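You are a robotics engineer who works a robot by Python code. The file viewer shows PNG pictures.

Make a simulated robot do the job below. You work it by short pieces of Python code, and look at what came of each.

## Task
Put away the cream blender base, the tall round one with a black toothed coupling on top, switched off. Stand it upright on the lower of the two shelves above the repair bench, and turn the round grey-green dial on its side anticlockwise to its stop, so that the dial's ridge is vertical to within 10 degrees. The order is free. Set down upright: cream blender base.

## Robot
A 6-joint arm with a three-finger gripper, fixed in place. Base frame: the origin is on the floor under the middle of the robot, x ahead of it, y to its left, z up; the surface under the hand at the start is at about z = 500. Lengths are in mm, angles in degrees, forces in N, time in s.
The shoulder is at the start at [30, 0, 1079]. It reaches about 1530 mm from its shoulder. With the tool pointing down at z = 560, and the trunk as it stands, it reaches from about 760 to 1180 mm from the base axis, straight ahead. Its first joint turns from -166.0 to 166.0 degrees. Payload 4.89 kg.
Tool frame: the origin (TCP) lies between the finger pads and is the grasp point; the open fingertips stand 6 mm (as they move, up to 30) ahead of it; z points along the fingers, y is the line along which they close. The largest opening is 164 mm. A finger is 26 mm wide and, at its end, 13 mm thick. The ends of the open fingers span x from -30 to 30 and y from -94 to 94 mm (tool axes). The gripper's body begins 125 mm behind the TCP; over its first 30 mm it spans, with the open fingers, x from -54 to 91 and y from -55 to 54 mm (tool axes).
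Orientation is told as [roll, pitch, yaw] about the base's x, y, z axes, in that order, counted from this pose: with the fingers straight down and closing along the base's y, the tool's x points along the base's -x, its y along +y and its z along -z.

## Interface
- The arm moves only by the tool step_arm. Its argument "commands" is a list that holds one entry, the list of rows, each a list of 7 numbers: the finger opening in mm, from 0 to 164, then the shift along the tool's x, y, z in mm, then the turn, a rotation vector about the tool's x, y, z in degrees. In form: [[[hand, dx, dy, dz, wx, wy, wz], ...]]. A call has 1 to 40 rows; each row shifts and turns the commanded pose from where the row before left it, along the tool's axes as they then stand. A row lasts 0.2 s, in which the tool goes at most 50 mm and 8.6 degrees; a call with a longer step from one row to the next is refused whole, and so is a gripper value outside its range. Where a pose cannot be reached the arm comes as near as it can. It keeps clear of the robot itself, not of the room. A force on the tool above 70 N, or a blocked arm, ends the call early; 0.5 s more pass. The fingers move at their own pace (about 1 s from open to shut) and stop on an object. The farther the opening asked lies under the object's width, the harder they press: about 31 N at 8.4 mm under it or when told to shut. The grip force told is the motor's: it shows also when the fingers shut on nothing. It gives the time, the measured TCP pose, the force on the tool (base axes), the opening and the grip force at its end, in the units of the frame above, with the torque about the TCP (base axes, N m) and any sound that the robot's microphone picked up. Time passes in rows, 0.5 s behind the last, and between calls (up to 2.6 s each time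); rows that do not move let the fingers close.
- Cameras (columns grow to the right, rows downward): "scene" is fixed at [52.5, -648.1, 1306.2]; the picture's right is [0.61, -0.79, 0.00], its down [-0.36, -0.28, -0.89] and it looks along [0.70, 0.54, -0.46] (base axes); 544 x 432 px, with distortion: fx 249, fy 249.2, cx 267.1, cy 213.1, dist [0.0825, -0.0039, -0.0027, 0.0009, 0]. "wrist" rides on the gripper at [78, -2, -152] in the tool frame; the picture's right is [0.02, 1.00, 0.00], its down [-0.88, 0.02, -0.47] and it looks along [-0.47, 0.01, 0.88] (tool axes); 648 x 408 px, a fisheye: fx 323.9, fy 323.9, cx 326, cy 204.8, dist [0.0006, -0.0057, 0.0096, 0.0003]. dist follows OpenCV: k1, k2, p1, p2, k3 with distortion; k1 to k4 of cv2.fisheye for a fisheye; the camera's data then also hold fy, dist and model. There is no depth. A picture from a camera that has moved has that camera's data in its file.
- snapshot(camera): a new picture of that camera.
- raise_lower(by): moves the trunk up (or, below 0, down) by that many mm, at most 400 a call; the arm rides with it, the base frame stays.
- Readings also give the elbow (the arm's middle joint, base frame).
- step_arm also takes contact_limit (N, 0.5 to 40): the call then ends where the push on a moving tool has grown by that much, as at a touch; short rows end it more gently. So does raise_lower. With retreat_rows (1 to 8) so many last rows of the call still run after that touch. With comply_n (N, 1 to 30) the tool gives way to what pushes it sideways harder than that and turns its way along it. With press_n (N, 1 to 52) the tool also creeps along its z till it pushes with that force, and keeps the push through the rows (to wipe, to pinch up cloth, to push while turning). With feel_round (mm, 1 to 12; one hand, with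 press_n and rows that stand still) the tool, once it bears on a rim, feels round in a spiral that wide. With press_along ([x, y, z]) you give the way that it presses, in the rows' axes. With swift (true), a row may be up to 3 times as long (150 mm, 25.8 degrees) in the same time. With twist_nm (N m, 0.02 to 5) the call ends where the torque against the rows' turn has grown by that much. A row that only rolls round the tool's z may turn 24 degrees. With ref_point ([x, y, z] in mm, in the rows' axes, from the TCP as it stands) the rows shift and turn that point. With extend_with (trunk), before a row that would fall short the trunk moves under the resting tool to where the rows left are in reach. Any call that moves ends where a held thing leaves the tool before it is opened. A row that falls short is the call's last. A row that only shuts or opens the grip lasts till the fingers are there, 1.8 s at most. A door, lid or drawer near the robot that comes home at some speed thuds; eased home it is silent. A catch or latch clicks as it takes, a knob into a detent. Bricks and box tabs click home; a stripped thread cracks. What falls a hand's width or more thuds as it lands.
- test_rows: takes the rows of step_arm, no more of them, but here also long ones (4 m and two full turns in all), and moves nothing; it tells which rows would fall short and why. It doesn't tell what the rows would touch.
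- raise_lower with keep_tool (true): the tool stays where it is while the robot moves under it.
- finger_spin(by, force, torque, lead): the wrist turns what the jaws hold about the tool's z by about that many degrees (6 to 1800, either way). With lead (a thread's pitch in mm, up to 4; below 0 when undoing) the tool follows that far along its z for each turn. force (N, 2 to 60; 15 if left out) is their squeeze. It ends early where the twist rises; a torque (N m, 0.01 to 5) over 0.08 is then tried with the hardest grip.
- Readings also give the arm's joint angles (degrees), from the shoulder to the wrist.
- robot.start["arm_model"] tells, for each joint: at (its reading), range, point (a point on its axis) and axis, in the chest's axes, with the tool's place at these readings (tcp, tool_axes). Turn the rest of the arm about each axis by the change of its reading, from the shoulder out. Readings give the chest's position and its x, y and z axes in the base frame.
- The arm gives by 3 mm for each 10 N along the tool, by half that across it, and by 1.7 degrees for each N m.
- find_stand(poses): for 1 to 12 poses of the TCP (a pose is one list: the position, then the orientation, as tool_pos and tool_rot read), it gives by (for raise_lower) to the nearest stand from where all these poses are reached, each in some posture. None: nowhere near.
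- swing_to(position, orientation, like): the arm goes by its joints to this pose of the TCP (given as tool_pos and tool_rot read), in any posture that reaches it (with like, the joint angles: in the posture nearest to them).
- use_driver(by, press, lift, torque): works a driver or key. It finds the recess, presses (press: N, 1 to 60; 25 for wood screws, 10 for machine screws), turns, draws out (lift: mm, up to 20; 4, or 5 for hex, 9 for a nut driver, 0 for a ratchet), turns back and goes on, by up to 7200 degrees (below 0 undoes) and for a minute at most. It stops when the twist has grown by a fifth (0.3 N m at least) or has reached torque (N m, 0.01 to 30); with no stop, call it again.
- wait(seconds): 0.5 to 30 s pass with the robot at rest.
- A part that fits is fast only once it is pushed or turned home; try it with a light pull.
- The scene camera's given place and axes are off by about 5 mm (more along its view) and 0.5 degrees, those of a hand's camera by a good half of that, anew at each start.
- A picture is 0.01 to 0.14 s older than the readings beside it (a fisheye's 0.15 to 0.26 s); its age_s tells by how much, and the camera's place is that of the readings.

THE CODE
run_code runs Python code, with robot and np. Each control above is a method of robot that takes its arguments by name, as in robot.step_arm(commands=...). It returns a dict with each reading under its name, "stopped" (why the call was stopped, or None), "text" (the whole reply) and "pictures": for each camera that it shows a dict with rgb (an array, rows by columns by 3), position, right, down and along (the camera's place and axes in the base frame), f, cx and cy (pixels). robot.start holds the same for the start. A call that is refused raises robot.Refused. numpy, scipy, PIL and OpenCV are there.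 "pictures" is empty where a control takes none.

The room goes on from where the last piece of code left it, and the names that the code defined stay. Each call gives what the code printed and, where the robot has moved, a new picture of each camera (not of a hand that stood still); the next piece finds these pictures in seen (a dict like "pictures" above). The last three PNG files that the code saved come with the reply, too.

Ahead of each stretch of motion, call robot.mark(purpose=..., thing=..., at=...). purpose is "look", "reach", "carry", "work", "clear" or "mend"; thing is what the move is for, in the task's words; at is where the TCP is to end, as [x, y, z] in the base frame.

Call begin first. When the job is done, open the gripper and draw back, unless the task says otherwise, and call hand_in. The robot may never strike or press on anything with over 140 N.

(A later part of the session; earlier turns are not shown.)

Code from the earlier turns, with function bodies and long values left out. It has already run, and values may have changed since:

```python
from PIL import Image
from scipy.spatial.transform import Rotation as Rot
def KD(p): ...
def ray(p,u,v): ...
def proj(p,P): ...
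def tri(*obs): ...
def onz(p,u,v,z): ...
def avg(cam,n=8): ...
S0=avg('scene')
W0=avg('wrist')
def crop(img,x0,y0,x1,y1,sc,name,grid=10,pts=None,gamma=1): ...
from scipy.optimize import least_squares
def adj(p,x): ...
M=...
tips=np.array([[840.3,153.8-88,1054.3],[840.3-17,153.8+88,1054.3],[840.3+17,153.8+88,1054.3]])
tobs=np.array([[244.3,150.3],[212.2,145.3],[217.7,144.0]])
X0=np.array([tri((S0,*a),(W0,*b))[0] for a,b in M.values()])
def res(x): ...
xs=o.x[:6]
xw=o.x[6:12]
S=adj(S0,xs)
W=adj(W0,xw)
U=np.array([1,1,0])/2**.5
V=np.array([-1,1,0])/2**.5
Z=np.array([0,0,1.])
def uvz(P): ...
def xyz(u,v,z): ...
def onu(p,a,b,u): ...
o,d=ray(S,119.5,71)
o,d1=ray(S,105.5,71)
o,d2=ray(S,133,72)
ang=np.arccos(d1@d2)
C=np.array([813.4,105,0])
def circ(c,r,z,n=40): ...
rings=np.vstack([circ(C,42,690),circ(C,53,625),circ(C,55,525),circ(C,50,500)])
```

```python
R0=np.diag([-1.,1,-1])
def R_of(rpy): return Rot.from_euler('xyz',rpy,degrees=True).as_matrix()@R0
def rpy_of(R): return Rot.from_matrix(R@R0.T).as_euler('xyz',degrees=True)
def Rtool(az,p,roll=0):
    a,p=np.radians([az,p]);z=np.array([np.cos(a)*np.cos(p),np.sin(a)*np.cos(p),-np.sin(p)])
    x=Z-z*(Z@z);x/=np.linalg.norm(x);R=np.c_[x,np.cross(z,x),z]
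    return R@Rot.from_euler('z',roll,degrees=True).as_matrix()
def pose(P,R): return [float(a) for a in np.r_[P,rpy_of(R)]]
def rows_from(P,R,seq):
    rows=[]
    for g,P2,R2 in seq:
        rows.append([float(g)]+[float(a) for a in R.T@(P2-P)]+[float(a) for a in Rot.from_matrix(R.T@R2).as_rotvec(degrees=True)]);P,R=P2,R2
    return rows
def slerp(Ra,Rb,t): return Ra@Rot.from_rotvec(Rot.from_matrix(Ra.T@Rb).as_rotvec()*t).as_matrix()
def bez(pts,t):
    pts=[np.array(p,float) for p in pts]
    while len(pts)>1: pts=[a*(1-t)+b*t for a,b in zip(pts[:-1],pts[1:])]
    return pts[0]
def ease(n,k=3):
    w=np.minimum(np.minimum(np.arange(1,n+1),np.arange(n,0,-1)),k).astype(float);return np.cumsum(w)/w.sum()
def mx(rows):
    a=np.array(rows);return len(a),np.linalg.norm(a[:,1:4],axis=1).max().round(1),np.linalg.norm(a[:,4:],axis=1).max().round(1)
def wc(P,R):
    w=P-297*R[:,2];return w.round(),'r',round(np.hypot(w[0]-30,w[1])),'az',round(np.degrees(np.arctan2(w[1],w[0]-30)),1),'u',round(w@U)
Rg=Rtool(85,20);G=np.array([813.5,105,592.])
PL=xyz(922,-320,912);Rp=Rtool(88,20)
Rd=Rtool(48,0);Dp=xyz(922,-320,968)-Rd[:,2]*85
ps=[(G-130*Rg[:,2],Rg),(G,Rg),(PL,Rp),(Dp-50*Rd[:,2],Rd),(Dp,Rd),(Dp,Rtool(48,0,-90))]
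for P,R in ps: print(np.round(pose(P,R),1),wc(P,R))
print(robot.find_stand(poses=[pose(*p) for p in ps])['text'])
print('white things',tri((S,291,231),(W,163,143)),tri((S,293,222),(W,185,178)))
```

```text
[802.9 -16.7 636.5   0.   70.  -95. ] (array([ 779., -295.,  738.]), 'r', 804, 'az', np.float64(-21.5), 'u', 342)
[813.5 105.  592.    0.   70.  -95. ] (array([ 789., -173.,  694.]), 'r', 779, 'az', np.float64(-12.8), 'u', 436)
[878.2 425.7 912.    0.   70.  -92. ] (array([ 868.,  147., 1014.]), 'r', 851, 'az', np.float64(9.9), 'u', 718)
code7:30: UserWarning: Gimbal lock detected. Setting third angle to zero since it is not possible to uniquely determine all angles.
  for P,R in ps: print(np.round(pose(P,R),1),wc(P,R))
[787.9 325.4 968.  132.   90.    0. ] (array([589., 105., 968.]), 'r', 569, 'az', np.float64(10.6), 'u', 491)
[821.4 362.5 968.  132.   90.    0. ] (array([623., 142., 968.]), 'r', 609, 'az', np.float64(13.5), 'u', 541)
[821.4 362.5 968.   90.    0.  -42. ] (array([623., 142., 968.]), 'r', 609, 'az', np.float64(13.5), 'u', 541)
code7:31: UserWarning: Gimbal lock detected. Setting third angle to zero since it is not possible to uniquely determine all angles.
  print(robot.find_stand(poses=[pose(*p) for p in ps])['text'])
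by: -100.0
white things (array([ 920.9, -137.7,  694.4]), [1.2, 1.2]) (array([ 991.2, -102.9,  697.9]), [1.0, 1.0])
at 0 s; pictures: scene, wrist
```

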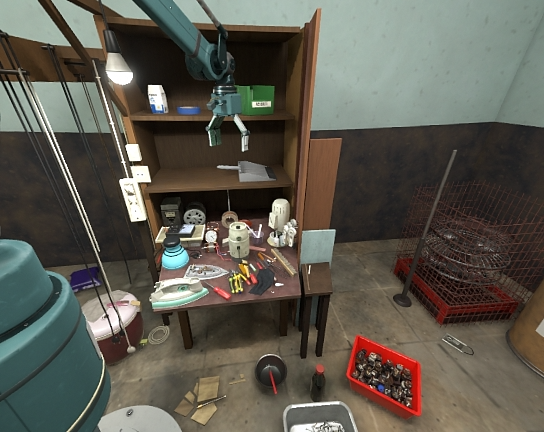

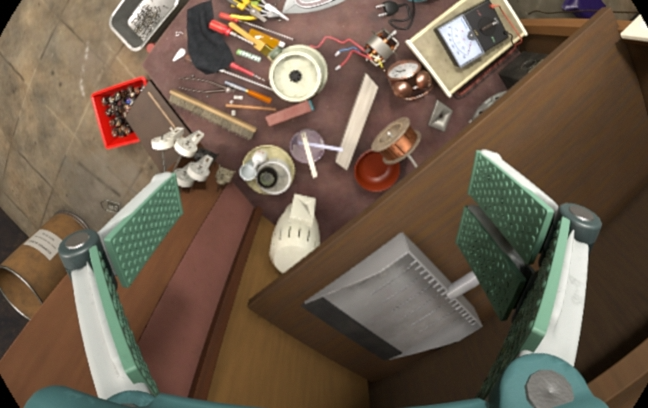

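```python
crop(W0['rgb'],120,90,260,210,8,'a.png',10,gamma=0.8)
crop(S0['rgb'],265,195,345,275,12,'b.png',10,gamma=1.0)
for uv in [(151,143),(160,135),(177,127),(183,130),(175,145),(200,130),(204,134),(190,156),(212,157),(195,175)]:
    print(uv,onz(W,*uv,700),onz(W,*uv,620))
# wrist housing size from the scene picture
for uv in [(225,35.6),(222,62),(235,62),(186,56),(222,80),(228,52),(211,44)]:
    o,d=ray(S,*uv);n=np.array([-.186,.9825,0]);P=o+d*((np.array([30,0,0])-o)@n)/(d@n);print(uv,round(np.hypot(P[0]-30,P[1]))-825,round(P[2]-1357.8))
crop(S0['rgb'],150,0,270,120,8,'c.png',10,gamma=0.7)
```

```text
(151, 143) [ 919.1 -161.4  700. ] [ 943.4 -210.4  620. ]
(160, 135) [ 904.8 -139.4  700. ] [ 926.9 -184.9  620. ]
(177, 127) [ 891.9 -102.4  700. ] [ 912.  -142.2  620. ]
(183, 130) [897.9 -91.3 700. ] [ 918.9 -129.3  620. ]
(175, 145) [ 924.9 -111.2  700. ] [ 950.1 -152.4  620. ]
(200, 130) [899.2 -58.6 700. ] [920.4 -91.6 620. ]
(204, 134) [906.6 -51.9 700. ] [929.  -83.8 620. ]
(190, 156) [946.5 -84.1 700. ] [ 975. -121.  620.]
(212, 157) [949.  -41.6 700. ] [978.  -71.9 620. ]
(195, 175) [983.4 -79.5 700. ] [1017.7 -115.8  620. ]
(225, 35.6) 28 85
(222, 62) -4 5
(235, 62) 86 10
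(186, 56) -193 9
(222, 80) -13 -51
(228, 52) 41 38
(211, 44) -60 52
at 0 s; pictures: a.png, b.png, c.png
```

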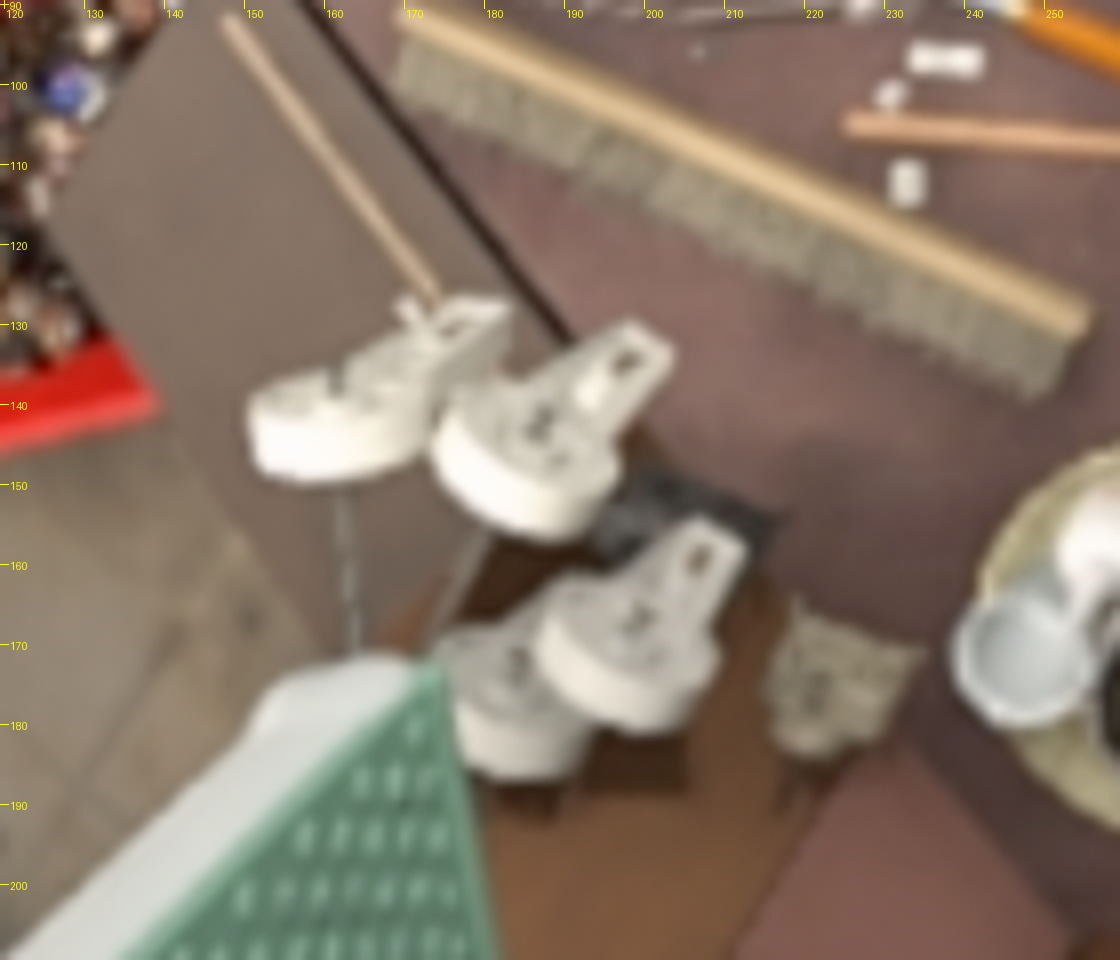

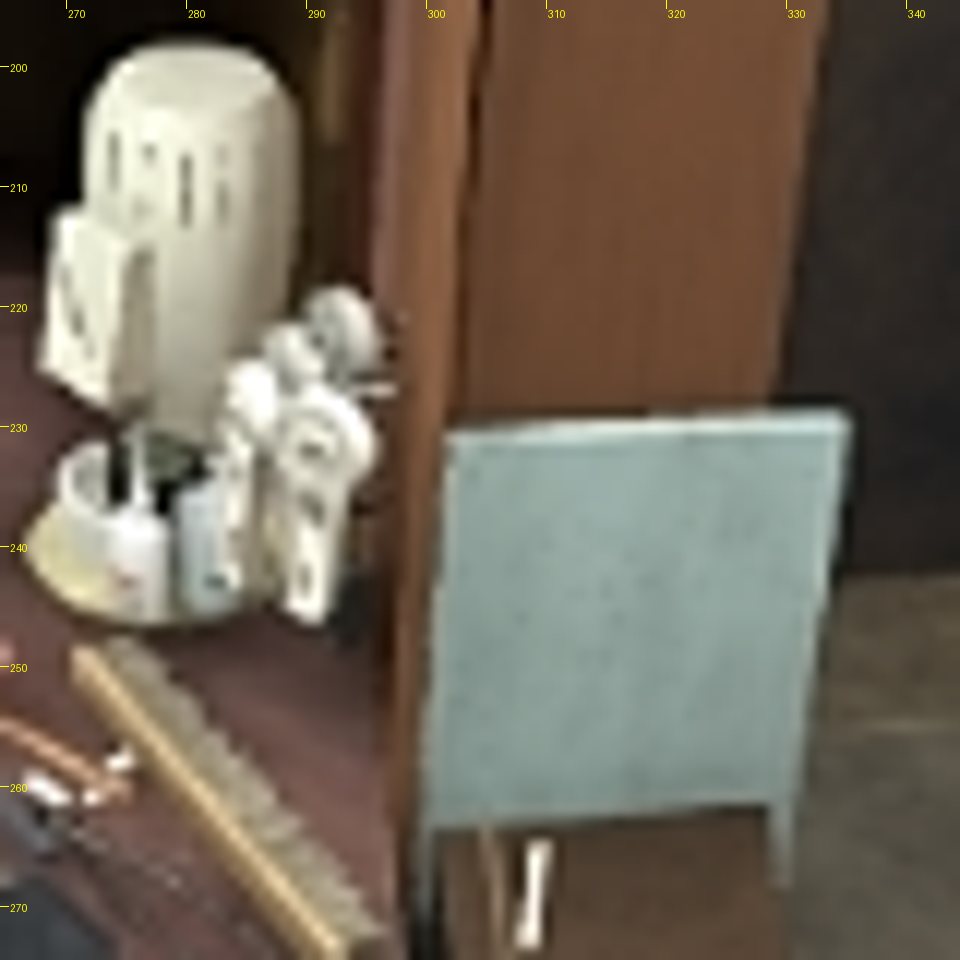

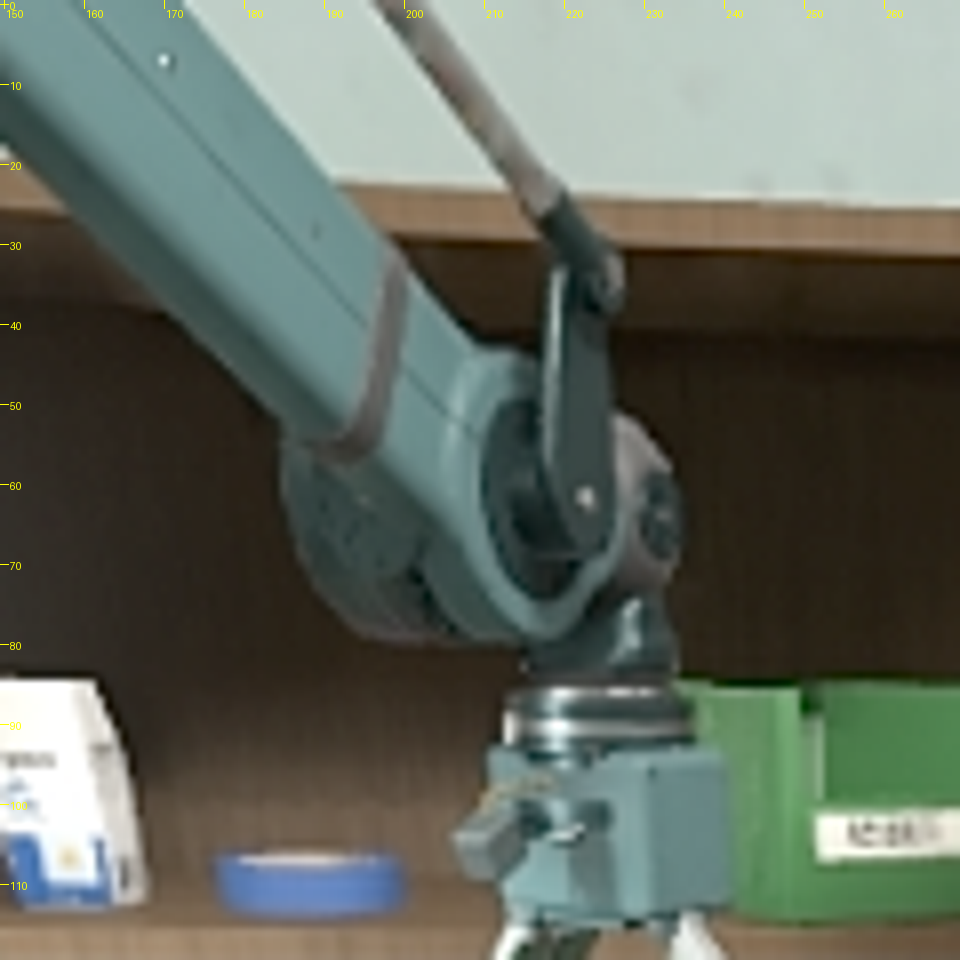

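```python
import warnings;warnings.filterwarnings('ignore')
def cur(r): return np.array(r['tool_pos'],float),R_of(r['tool_rot'])
Rg=Rtool(82,22);PRE=G-105*Rg[:,2]+40*Z
robot.mark(purpose='reach',thing='cream blender base',at=G.tolist())
r=robot.raise_lower(by=-120);print(r['text'])
P,R=cur(r)
seq=[(164-19*t,bez([P,[815,40,860],PRE],t),slerp(R,Rg,t)) for t in ease(17,2)]
rows=rows_from(P,R,seq);print(mx(rows))
t=robot.test_rows(commands=[rows+rows_from(PRE,Rg,[(145,G,Rg)])]);print(t['text'])
```

```text
t: 2.0
tool_pos: [839.7, 153.7, 940.5]
tool_rot: [-0.1, 0.0, 0.0]
ft_force: [-0.3, -0.7, -0.6]
ft_torque: [-0.05, -0.02, 0.05]
gripper_width: 163.9
grasp_force: 0.0
joint angles: [-10.7, 24.3, 0.0, 118.6, 0.0, 90.0, 10.7]
elbow: [269.0, 44.7, 1496.7]
trunk travel left (down, up): [-6.0, 384.0]
chest position: [-0.7, 0.4, 958.9]
chest axes: [[1.0, 0.0, 0.0], [0.0, 1.0, 0.0], [0.0, 0.0, 1.0]]
(17, np.float64(23.3), np.float64(7.1))
every row is in reach
at 2 s; pictures: scene, wrist
```

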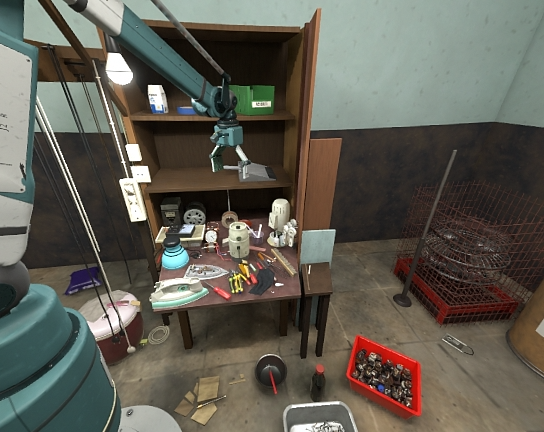

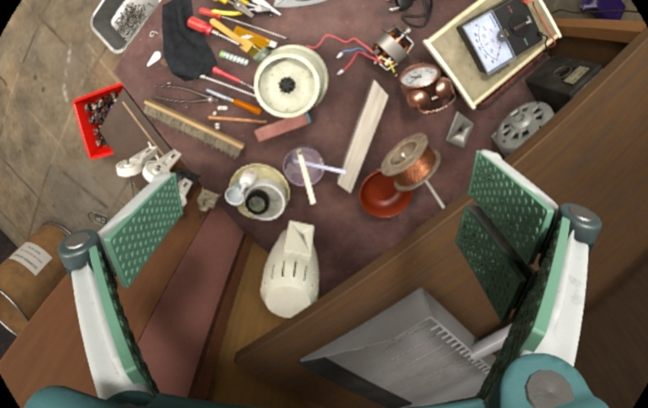

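```python
W1=adj(seen['wrist'],xw)
r=robot.step_arm(commands=[rows]);print(r['text'])
W2r=avg('wrist',4);W2=adj(W2r,xw)
rings=np.vstack([circ(C,41,688),circ(C,52,628),circ(C,52,530),circ(C,49,500)])
crop(W2['rgb'],0,0,648,408,2,'a.png',50,pts=proj(W2,rings))
```

```text
t: 5.9
tool_pos: [800.2, 11.0, 671.1]
tool_rot: [0.2, 68.3, -98.1]
ft_force: [0.2, 0.0, -0.3]
ft_torque: [-0.02, -0.03, -0.02]
gripper_width: 146.2
grasp_force: 0.1
joint angles: [19.8, 55.5, 0.0, 160.0, 67.9, 100.6, 85.6]
elbow: [489.9, -163.4, 1293.9]
joints allow a turn about the tool's z of: [80.0, -250.0]
trunk travel left (down, up): [-6.0, 384.0]
chest position: [-0.8, 0.4, 958.8]
chest axes: [[1.0, 0.0, 0.0001], [0.0, 1.0, 0.0], [-0.0001, 0.0, 1.0]]
at 6 s; pictures: scene, wrist, a.png
```

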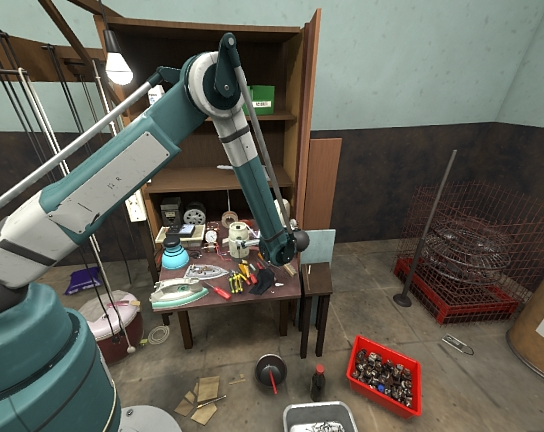

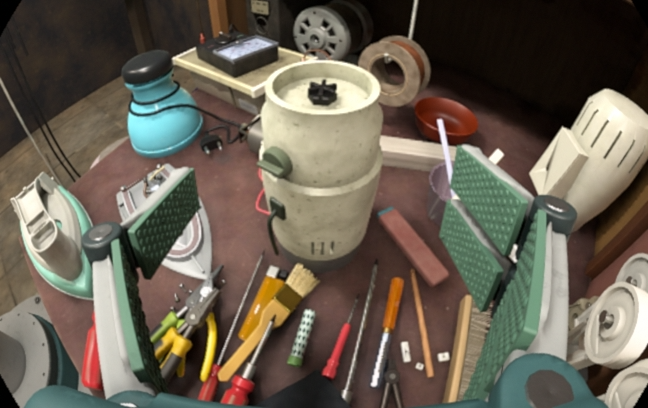

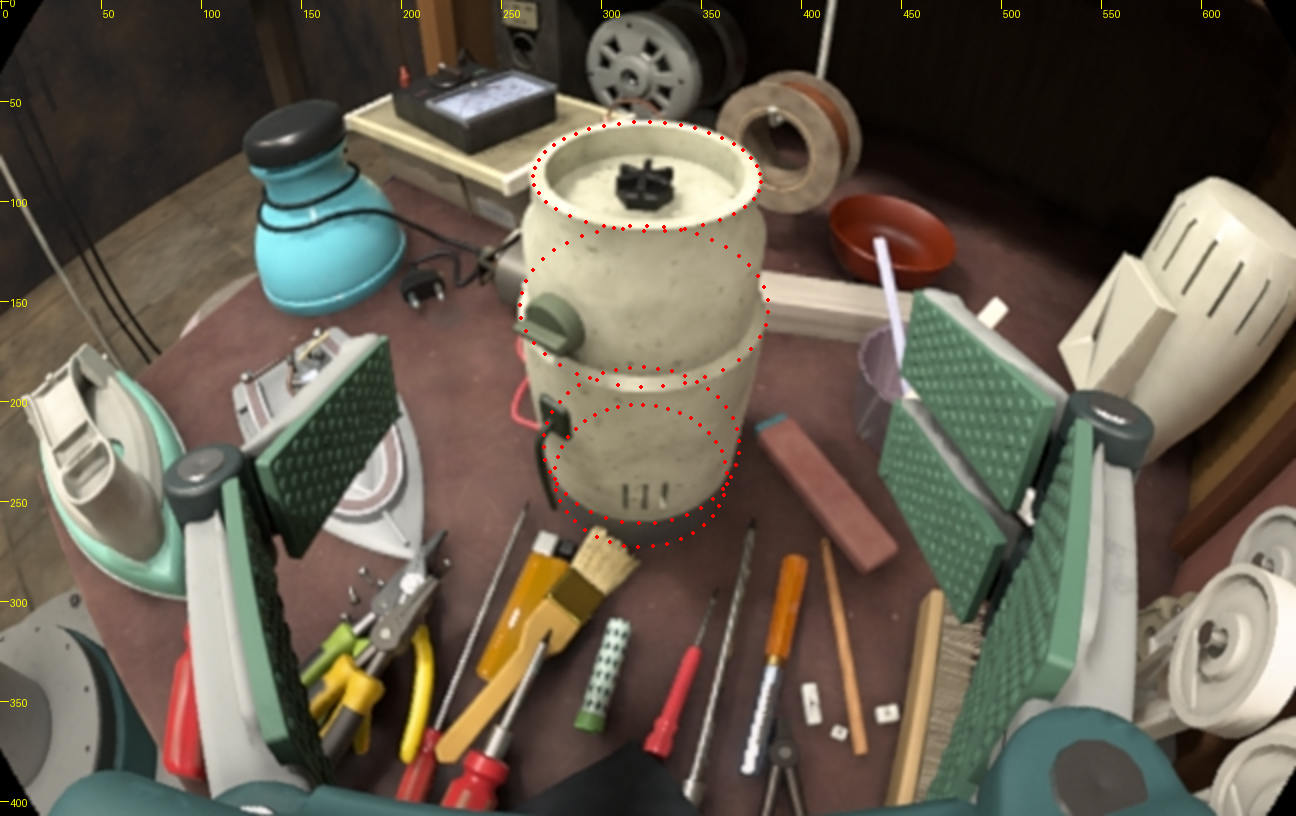

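```python
crop(W2['rgb'],245,135,305,195,16,'a.png',5,gamma=0.8)
crop(W1['rgb'],245,35,300,90,16,'b.png',5,gamma=0.8)
crop(W2['rgb'],240,50,400,285,4,'c.png',10,gamma=0.8)
```

```text
at 6 s; pictures: a.png, b.png, c.png
```

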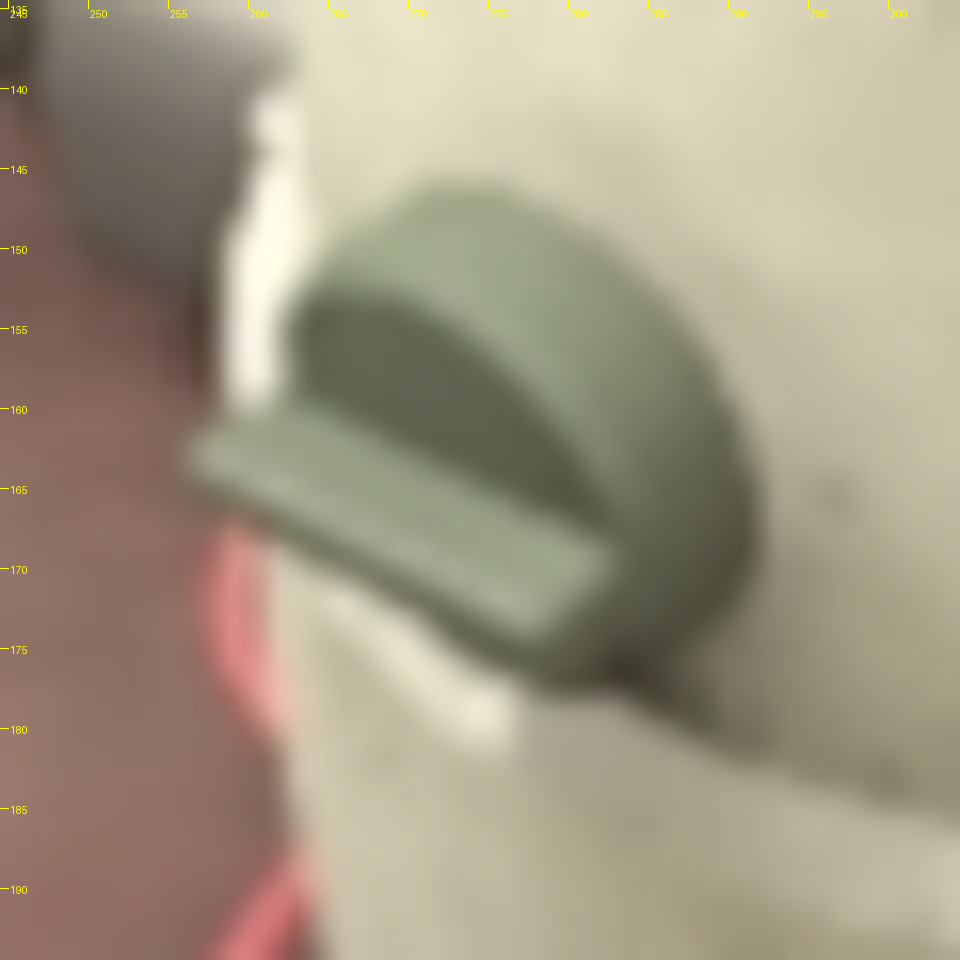

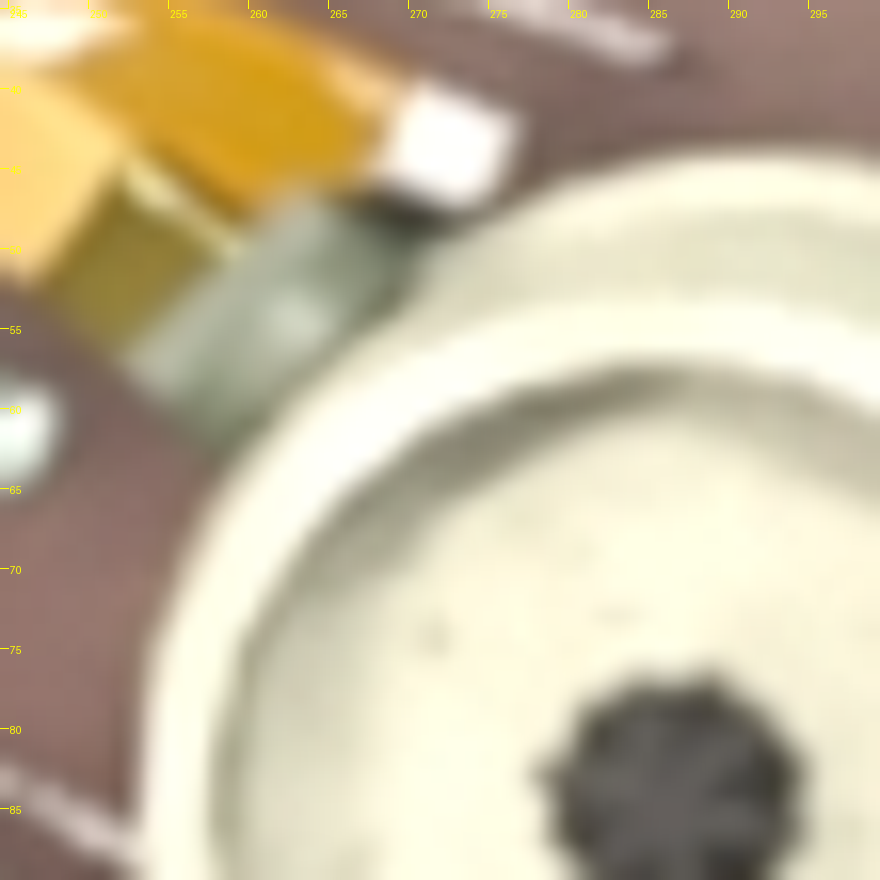

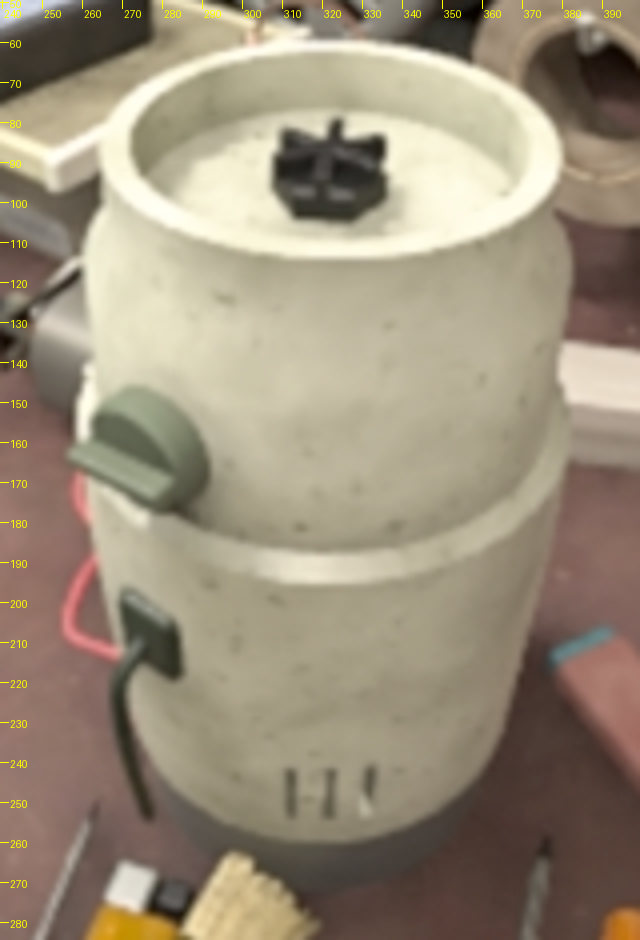

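```python
print('ridge L',tri((W2,256.3,163.8),(W1,263,46)),'ridge R',tri((W2,277.7,175),(W1,252.2,57)))
a=tri((W2,256.3,163.8),(W1,263,46))[0];b=tri((W2,277.7,175),(W1,252.2,57))[0]
print(uvz(a-C),uvz(b-C))
def dial_pts(C,az,zc,ang,rb=48,rf=57,rr=63,rad=11,hl=10,ht=2):
    n=np.array([np.cos(np.radians(az)),np.sin(np.radians(az)),0]);rt=np.cross(n,Z);c=np.array([C[0],C[1],zc])
    t=np.linspace(0,2*np.pi,36,endpoint=False);ring=rad*(np.outer(np.cos(t),Z)+np.outer(np.sin(t),rt))
    e=np.cos(np.radians(ang))*Z+np.sin(np.radians(ang))*rt;f=np.cross(n,e)
    L=[c-n*rb+ring,c-n*rf+ring]
    for d in (rf,rr):
        for s in (-1,1): L.append(c-n*d+s*ht*f+np.outer(np.linspace(-hl,hl,12),e))
    return np.vstack(L)
dp=dial_pts(C,45,647.5,76)
crop(W2['rgb'],245,135,305,195,16,'a.png',5,gamma=0.8,pts=proj(W2,dp))
crop(W1['rgb'],245,35,300,90,16,'b.png',5,gamma=0.8,pts=proj(W1,np.vstack([dp,circ(C,41,688,80)])))
```

```text
ridge L (array([762.2,  69.3, 647.4]), [0.6, 0.6]) ridge R (array([777. ,  54.5, 648.8]), [0.4, 0.4])
[-61.4  11.  647.4] [-61.4 -10.  648.8]
at 6 s; pictures: a.png, b.png
```

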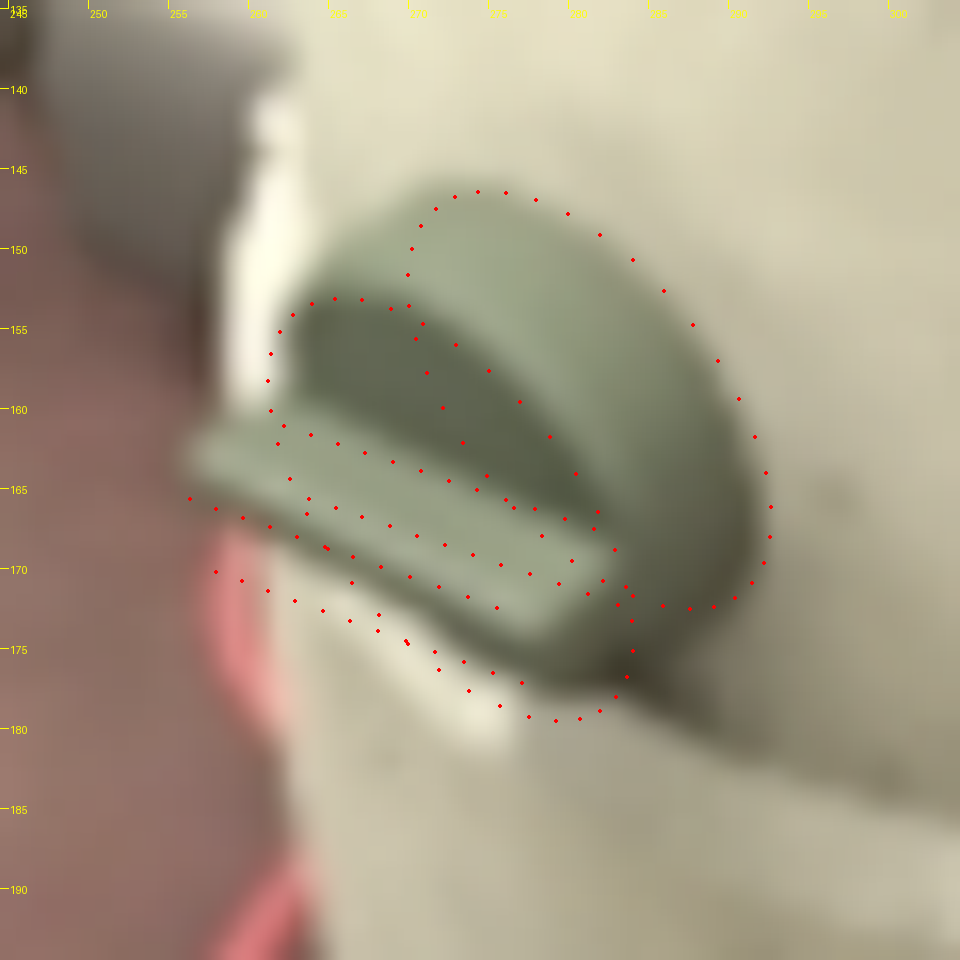

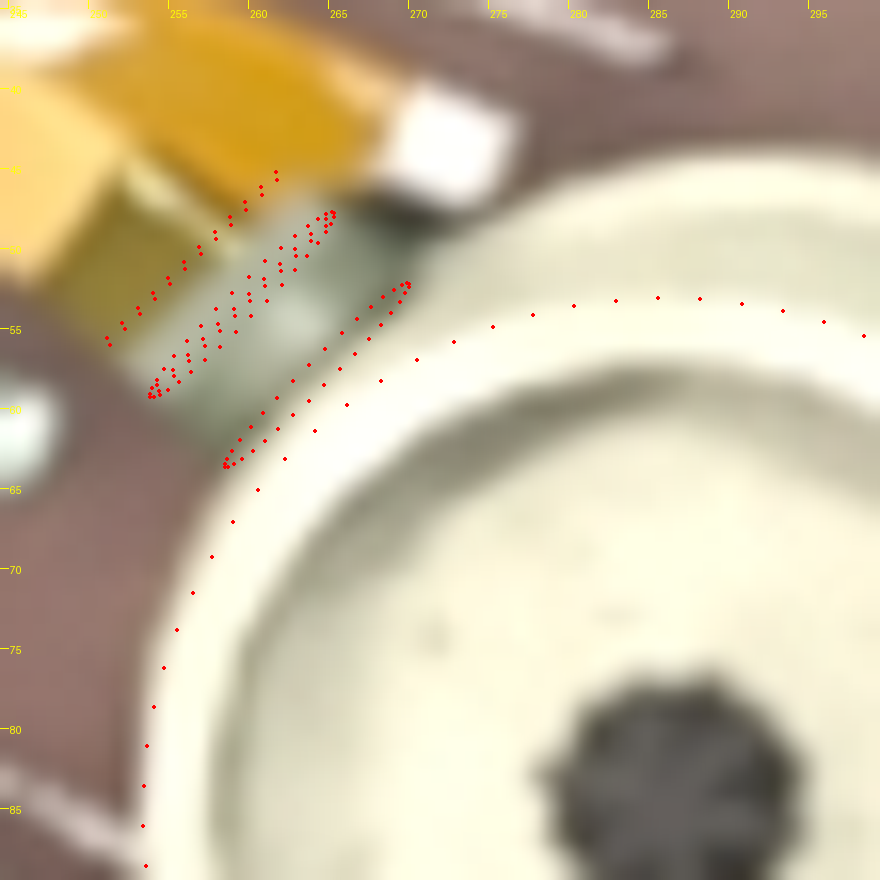

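```python
def intool(p,r,u,v,y):
    P,R=cur(r);o,d=ray(p,u,v);o=R.T@(o-P);d=R.T@d;return (o+d*(y-o[1])/d[1]).round(1)
for uv in [(194,168.5),(199.5,206),(135.5,232),(149.5,278)]: print(intool(W2,r,*uv,-73.1))
for uv in [(456.5,146),(451,181),(447,200),(439,235),(522,203),(510,254),(498,271),(484,311)]: print(intool(W2,r,*uv,73.1))
print()
for uv in [(174.5,172.5),(183,213)]: print(intool(W,robot.start,*uv,-81.9))
for uv in [(476.5,150),(456,241)]: print(intool(W,robot.start,*uv,81.9))
```

```text
[ 13.4 -73.1   8.5]
[-10.5 -73.1   7.7]
[ 14.9 -73.1 -60.6]
[ -8.1 -73.1 -61.5]
[30.9 73.1  6. ]
[10.4 73.1  4.8]
[-1.8 73.1  5. ]
[-26.3  73.1   5.2]
[ 32.4  73.1 -63.3]
[ 11.8  73.1 -66.6]
[  0.6  73.1 -63.2]
[-21.   73.1 -65.2]

[ 13.5 -81.9  -1.3]
[-12.6 -81.9  -0.4]
[29.9 81.9 -0.3]
[-28.3  81.9  -1. ]
at 6 s; pictures: none, as the robot has not moved
```

```python
P,R=cur(r)
G2=G+8*Rg[:,2]+np.array([-0.3,0,0])
robot.mark(purpose='reach',thing='cream blender base',at=G2.tolist())
seq=[(145,bez([P,G2-60*Rg[:,2],G2],t),slerp(R,Rg,t)) for t in ease(7,2)]
rows=rows_from(P,R,seq)+[[145,0,0,0,0,0,0]]+[[80,0,0,0,0,0,0]]*3
print(mx(rows),robot.test_rows(commands=[rows])['text'])
r=robot.step_arm(commands=[rows]);print(r['text'])
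```

```text
(11, np.float64(24.0), np.float64(0.1)) every row is in reach
t: 9.6
tool_pos: [814.0, 109.3, 588.7]
tool_rot: [-0.4, 67.7, -98.3]
ft_force: [0.1, 0.4, -0.2]
mean force: [-0.2, 0.14, -0.1]
ft_torque: [-0.02, -0.07, -0.13]
gripper_width: 98.4
grasp_force: 30.6
joint angles: [12.3, 62.8, 0.0, 165.5, 67.6, 94.1, 88.5]
elbow: [544.7, -112.7, 1228.6]
joints allow a turn about the tool's z of: [80.0, -260.0]
trunk travel left (down, up): [-6.0, 384.0]
chest position: [-0.7, 0.4, 958.8]
chest axes: [[1.0, 0.0, 0.0], [0.0, 1.0, 0.0], [0.0, 0.0, 1.0]]
at 10 s; pictures: scene, wrist
```

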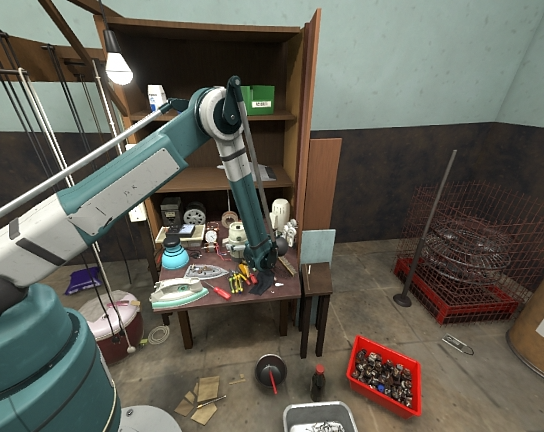

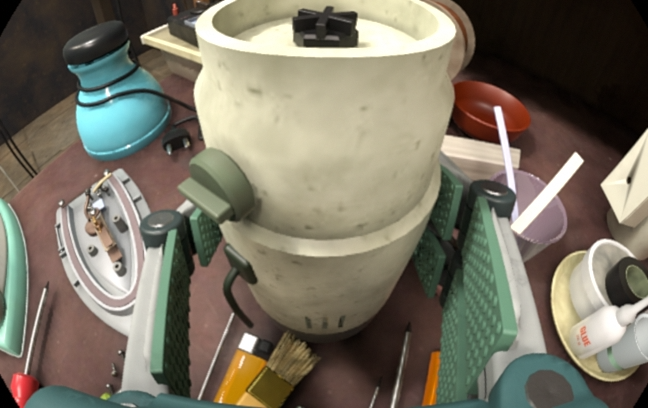

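```python
W3=adj(avg('wrist',4),xw);r3=r
P,R=cur(r);Pg,Rgm=P.copy(),R.copy()
Rp=Rot.from_euler('z',6,degrees=True).as_matrix()@Rgm
PL=xyz(930,-318,Pg[2]+320)
MID=np.array([838,205,PL[2]+30])
robot.mark(purpose='carry',thing='cream blender base',at=PL.tolist())
seq=[(80,bez([P,P+[0,0,170],[P[0],P[1],MID[2]-10],MID],t),slerp(R,Rp,t**2)) for t in ease(14,3)]
rows=rows_from(P,R,seq)
print(mx(rows),robot.test_rows(commands=[rows])['text'])
r=robot.step_arm(commands=[rows]);print(r['text'])
W4=adj(avg('wrist',4),xw)
Image.fromarray(np.dstack([W3['rgb'][...,1],W4['rgb'][...,1],W4['rgb'][...,1]])).resize((1296,816)).save('a.png')
```

```text
(14, np.float64(41.9), np.float64(0.9)) every row is in reach
t: 12.9
tool_pos: [837.8, 204.4, 937.8]
tool_rot: [-0.4, 67.9, -91.9]
ft_force: [0.5, 0.3, -9.1]
ft_torque: [0.06, 0.01, -0.03]
gripper_width: 98.4
grasp_force: 30.6
joint angles: [5.0, 33.9, 0.0, 137.1, 67.8, 93.2, 88.9]
elbow: [358.4, -28.5, 1449.7]
joints allow a turn about the tool's z of: [80.0, -260.0]
trunk travel left (down, up): [-6.0, 384.0]
chest position: [-0.5, 0.5, 958.7]
chest axes: [[1.0, 0.0, -0.0003], [0.0, 1.0, -0.0001], [0.0003, 0.0001, 1.0]]
at 13 s; pictures: scene, wrist, a.png
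```

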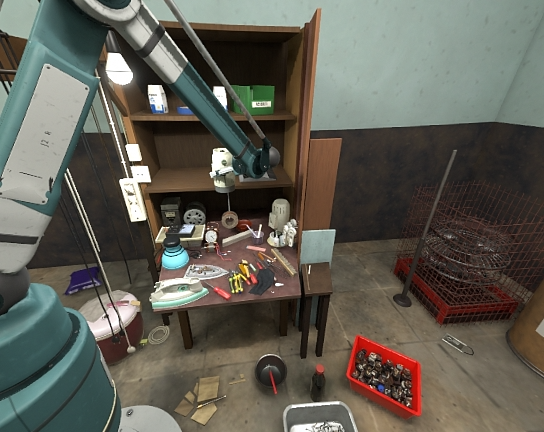

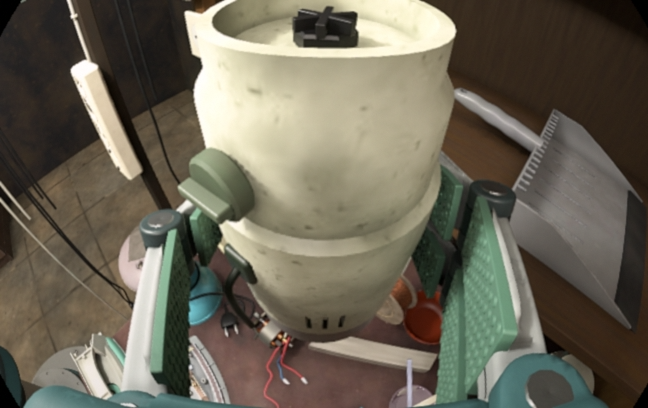

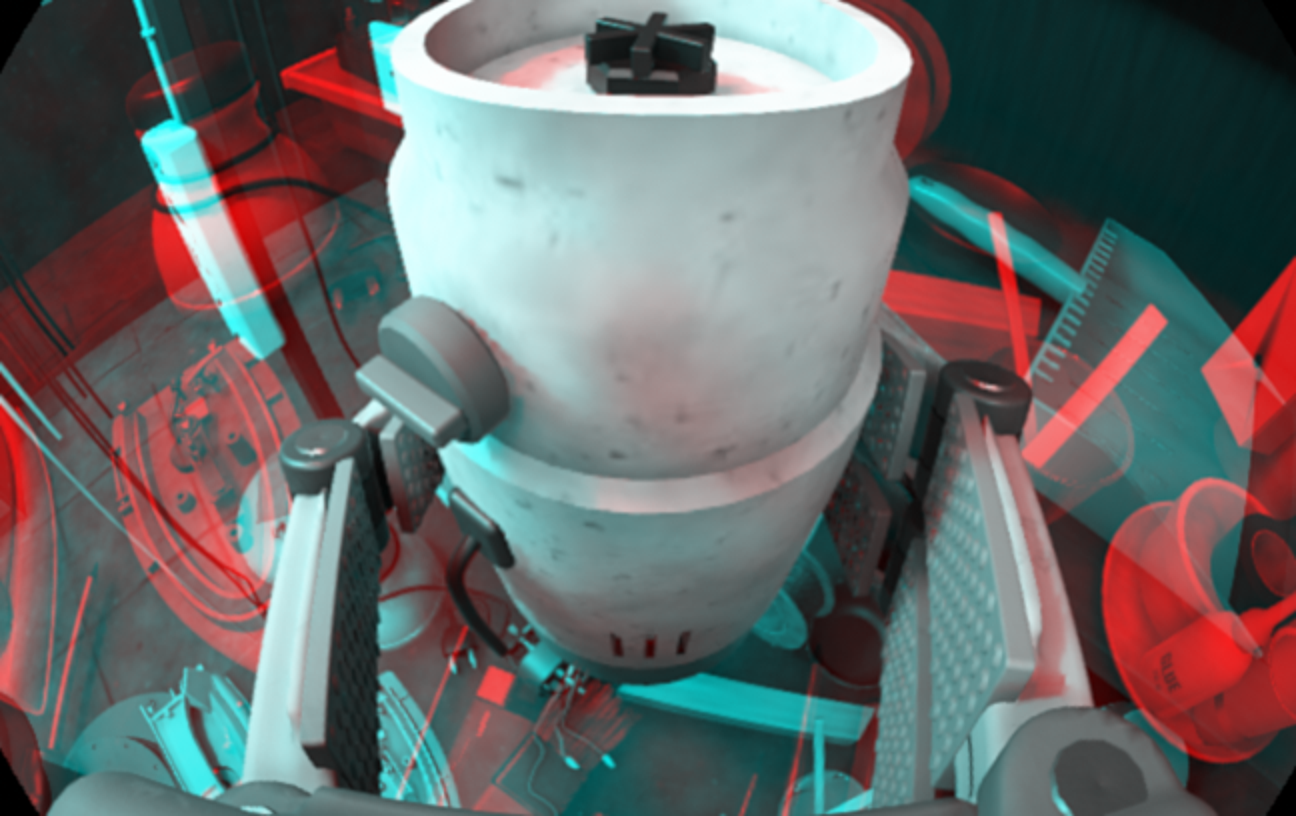

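```python
ht=tri((W4,456,92),(S,216.5,166.5));print('handle tip',ht,np.linalg.norm(ht[0][:2]-PL[:2]))
lip=tri((W4,631,329),(W,303.8,302.8),(S,276,179.5));print('lip',lip)
assert np.linalg.norm(ht[0][:2]-PL[:2])>120 and abs(lip[0][2]-820)<6
P,R=cur(r)
seq=[(80,bez([P,[PL[0]-5,PL[1]-30,P[2]+2],PL+10*Z],t),slerp(R,Rp,t)) for t in ease(9,3)]
rows=rows_from(P,R,seq)
print(mx(rows),robot.test_rows(commands=[rows])['text'])
r=robot.step_arm(commands=[rows]);print(r['text'])
assert r['stopped'] is None
P,R=cur(r)
rows=rows_from(P,R,[(80,P-Z*2*i,R) for i in range(1,10)])
r=robot.step_arm(commands=[rows],contact_limit=6);print(r['text'])
```

```text
handle tip (array([1006.6,  435.9,  876.2]), [0.1, 0.1]) 124.17071507687398
lip (array([1165.4,  125. ,  819.9]), [1.8, 1.2, 0.7])
(9, np.float64(47.3), np.float64(0.1)) every row is in reach
t: 15.1
tool_pos: [883.4, 433.7, 917.6]
tool_rot: [-0.5, 67.6, -92.5]
ft_force: [-0.4, 0.1, -9.2]
ft_torque: [0.05, -0.01, 0.0]
gripper_width: 98.4
grasp_force: 29.7
joint angles: [-10.7, 39.0, 0.0, 135.2, 67.1, 78.3, 95.1]
elbow: [396.1, 70.9, 1420.2]
joints allow a turn about the tool's z of: [70.0, -260.0]
trunk travel left (down, up): [-6.0, 384.0]
chest position: [-0.4, 0.6, 958.8]
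chest axes: [[1.0, 0.0001, -0.0003], [-0.0001, 1.0, -0.0002], [0.0003, 0.0002, 1.0]]
t: 17.2
tool_pos: [882.5, 433.4, 908.2]
tool_rot: [-0.5, 67.6, -92.5]
ft_force: [-0.8, 0.4, -8.8]
ft_torque: [0.0, -0.02, -0.05]
gripper_width: 98.4
grasp_force: 30.9
joint angles: [-10.7, 39.6, 0.0, 136.1, 67.1, 78.2, 95.1]
elbow: [401.6, 70.1, 1415.7]
joints allow a turn about the tool's z of: [70.0, -260.0]
trunk travel left (down, up): [-6.0, 384.0]
chest position: [-0.4, 0.6, 958.7]
chest axes: [[1.0, 0.0, -0.0003], [0.0, 1.0, -0.0002], [0.0003, 0.0002, 1.0]]
stopped in row 8: the force on the tool changed by as much as was asked; the commanded pose now lies on the row's line, as far along as the tool got
at 17 s; pictures: scene, wrist
```

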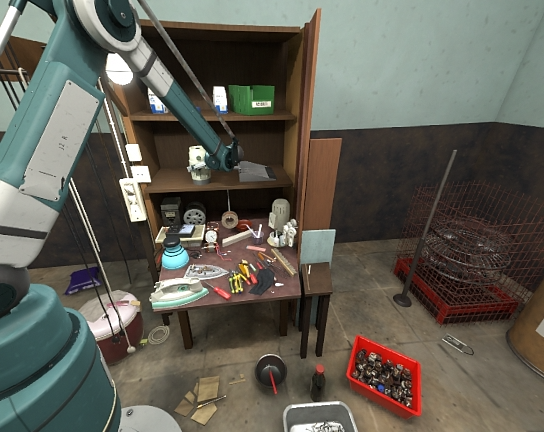

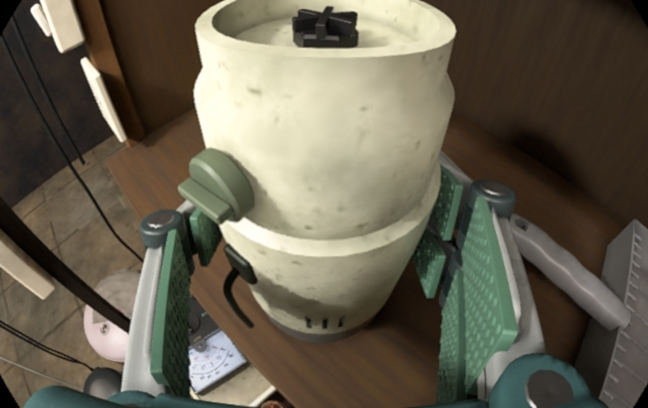

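```python
P,R=cur(r)
rows=rows_from(P,R,[(80,P-Z*1.5,R)])+[[80,0,0,0,0,0,0]]*2
r=robot.step_arm(commands=[rows]);print(r['text'])
W5=adj(avg('wrist',4),xw);r5=r
P,R=cur(r)
Cn=P+R@(Rgm.T@(np.array([813.5,105,588.7])-Pg));print(Cn,uvz(Cn), R@Rgm.T@Z, R@Rgm.T@U)
azd=np.degrees(np.arctan2(*(R@Rgm.T@U)[1::-1]));dz=P[2]-Pg[2]
dp=dial_pts(Cn,azd,648+dz,85,47.5,56.5,61.5,10.5,10,1.7)
crop(W5['rgb'],165,135,275,245,9,'a.png',10,gamma=0.8,pts=proj(W5,dp))
rings=np.vstack([circ(Cn,41,688+dz),circ(Cn,51,627+dz),circ(Cn,51,530+dz),circ(Cn,48,500+dz)])
crop(W5['rgb'],0,0,648,408,2,'b.png',50,pts=proj(W5,rings))
```

```text
t: 17.9
tool_pos: [882.6, 432.9, 908.2]
tool_rot: [-0.5, 67.6, -92.5]
ft_force: [0.1, -0.4, -5.9]
mean force: [0.21, -0.19, -5.54]
ft_torque: [0.11, -0.01, 0.02]
gripper_width: 98.4
grasp_force: 30.9
joint angles: [-10.7, 39.6, 0.0, 136.1, 67.1, 78.3, 95.1]
elbow: [403.4, 69.5, 1414.0]
joints allow a turn about the tool's z of: [70.0, -260.0]
trunk travel left (down, up): [-6.0, 384.0]
chest position: [-0.5, 0.5, 958.8]
chest axes: [[1.0, 0.0, -0.0002], [0.0, 1.0, -0.0001], [0.0002, 0.0001, 1.0]]
[882.54409172 428.57139531 908.20746617] [ 927.1 -321.   908.2] [7.37798721e-04 1.71531297e-03 9.99998257e-01] [ 0.63077689  0.77596217 -0.00179641]
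at 18 s; pictures: scene, wrist, a.png, b.png
```

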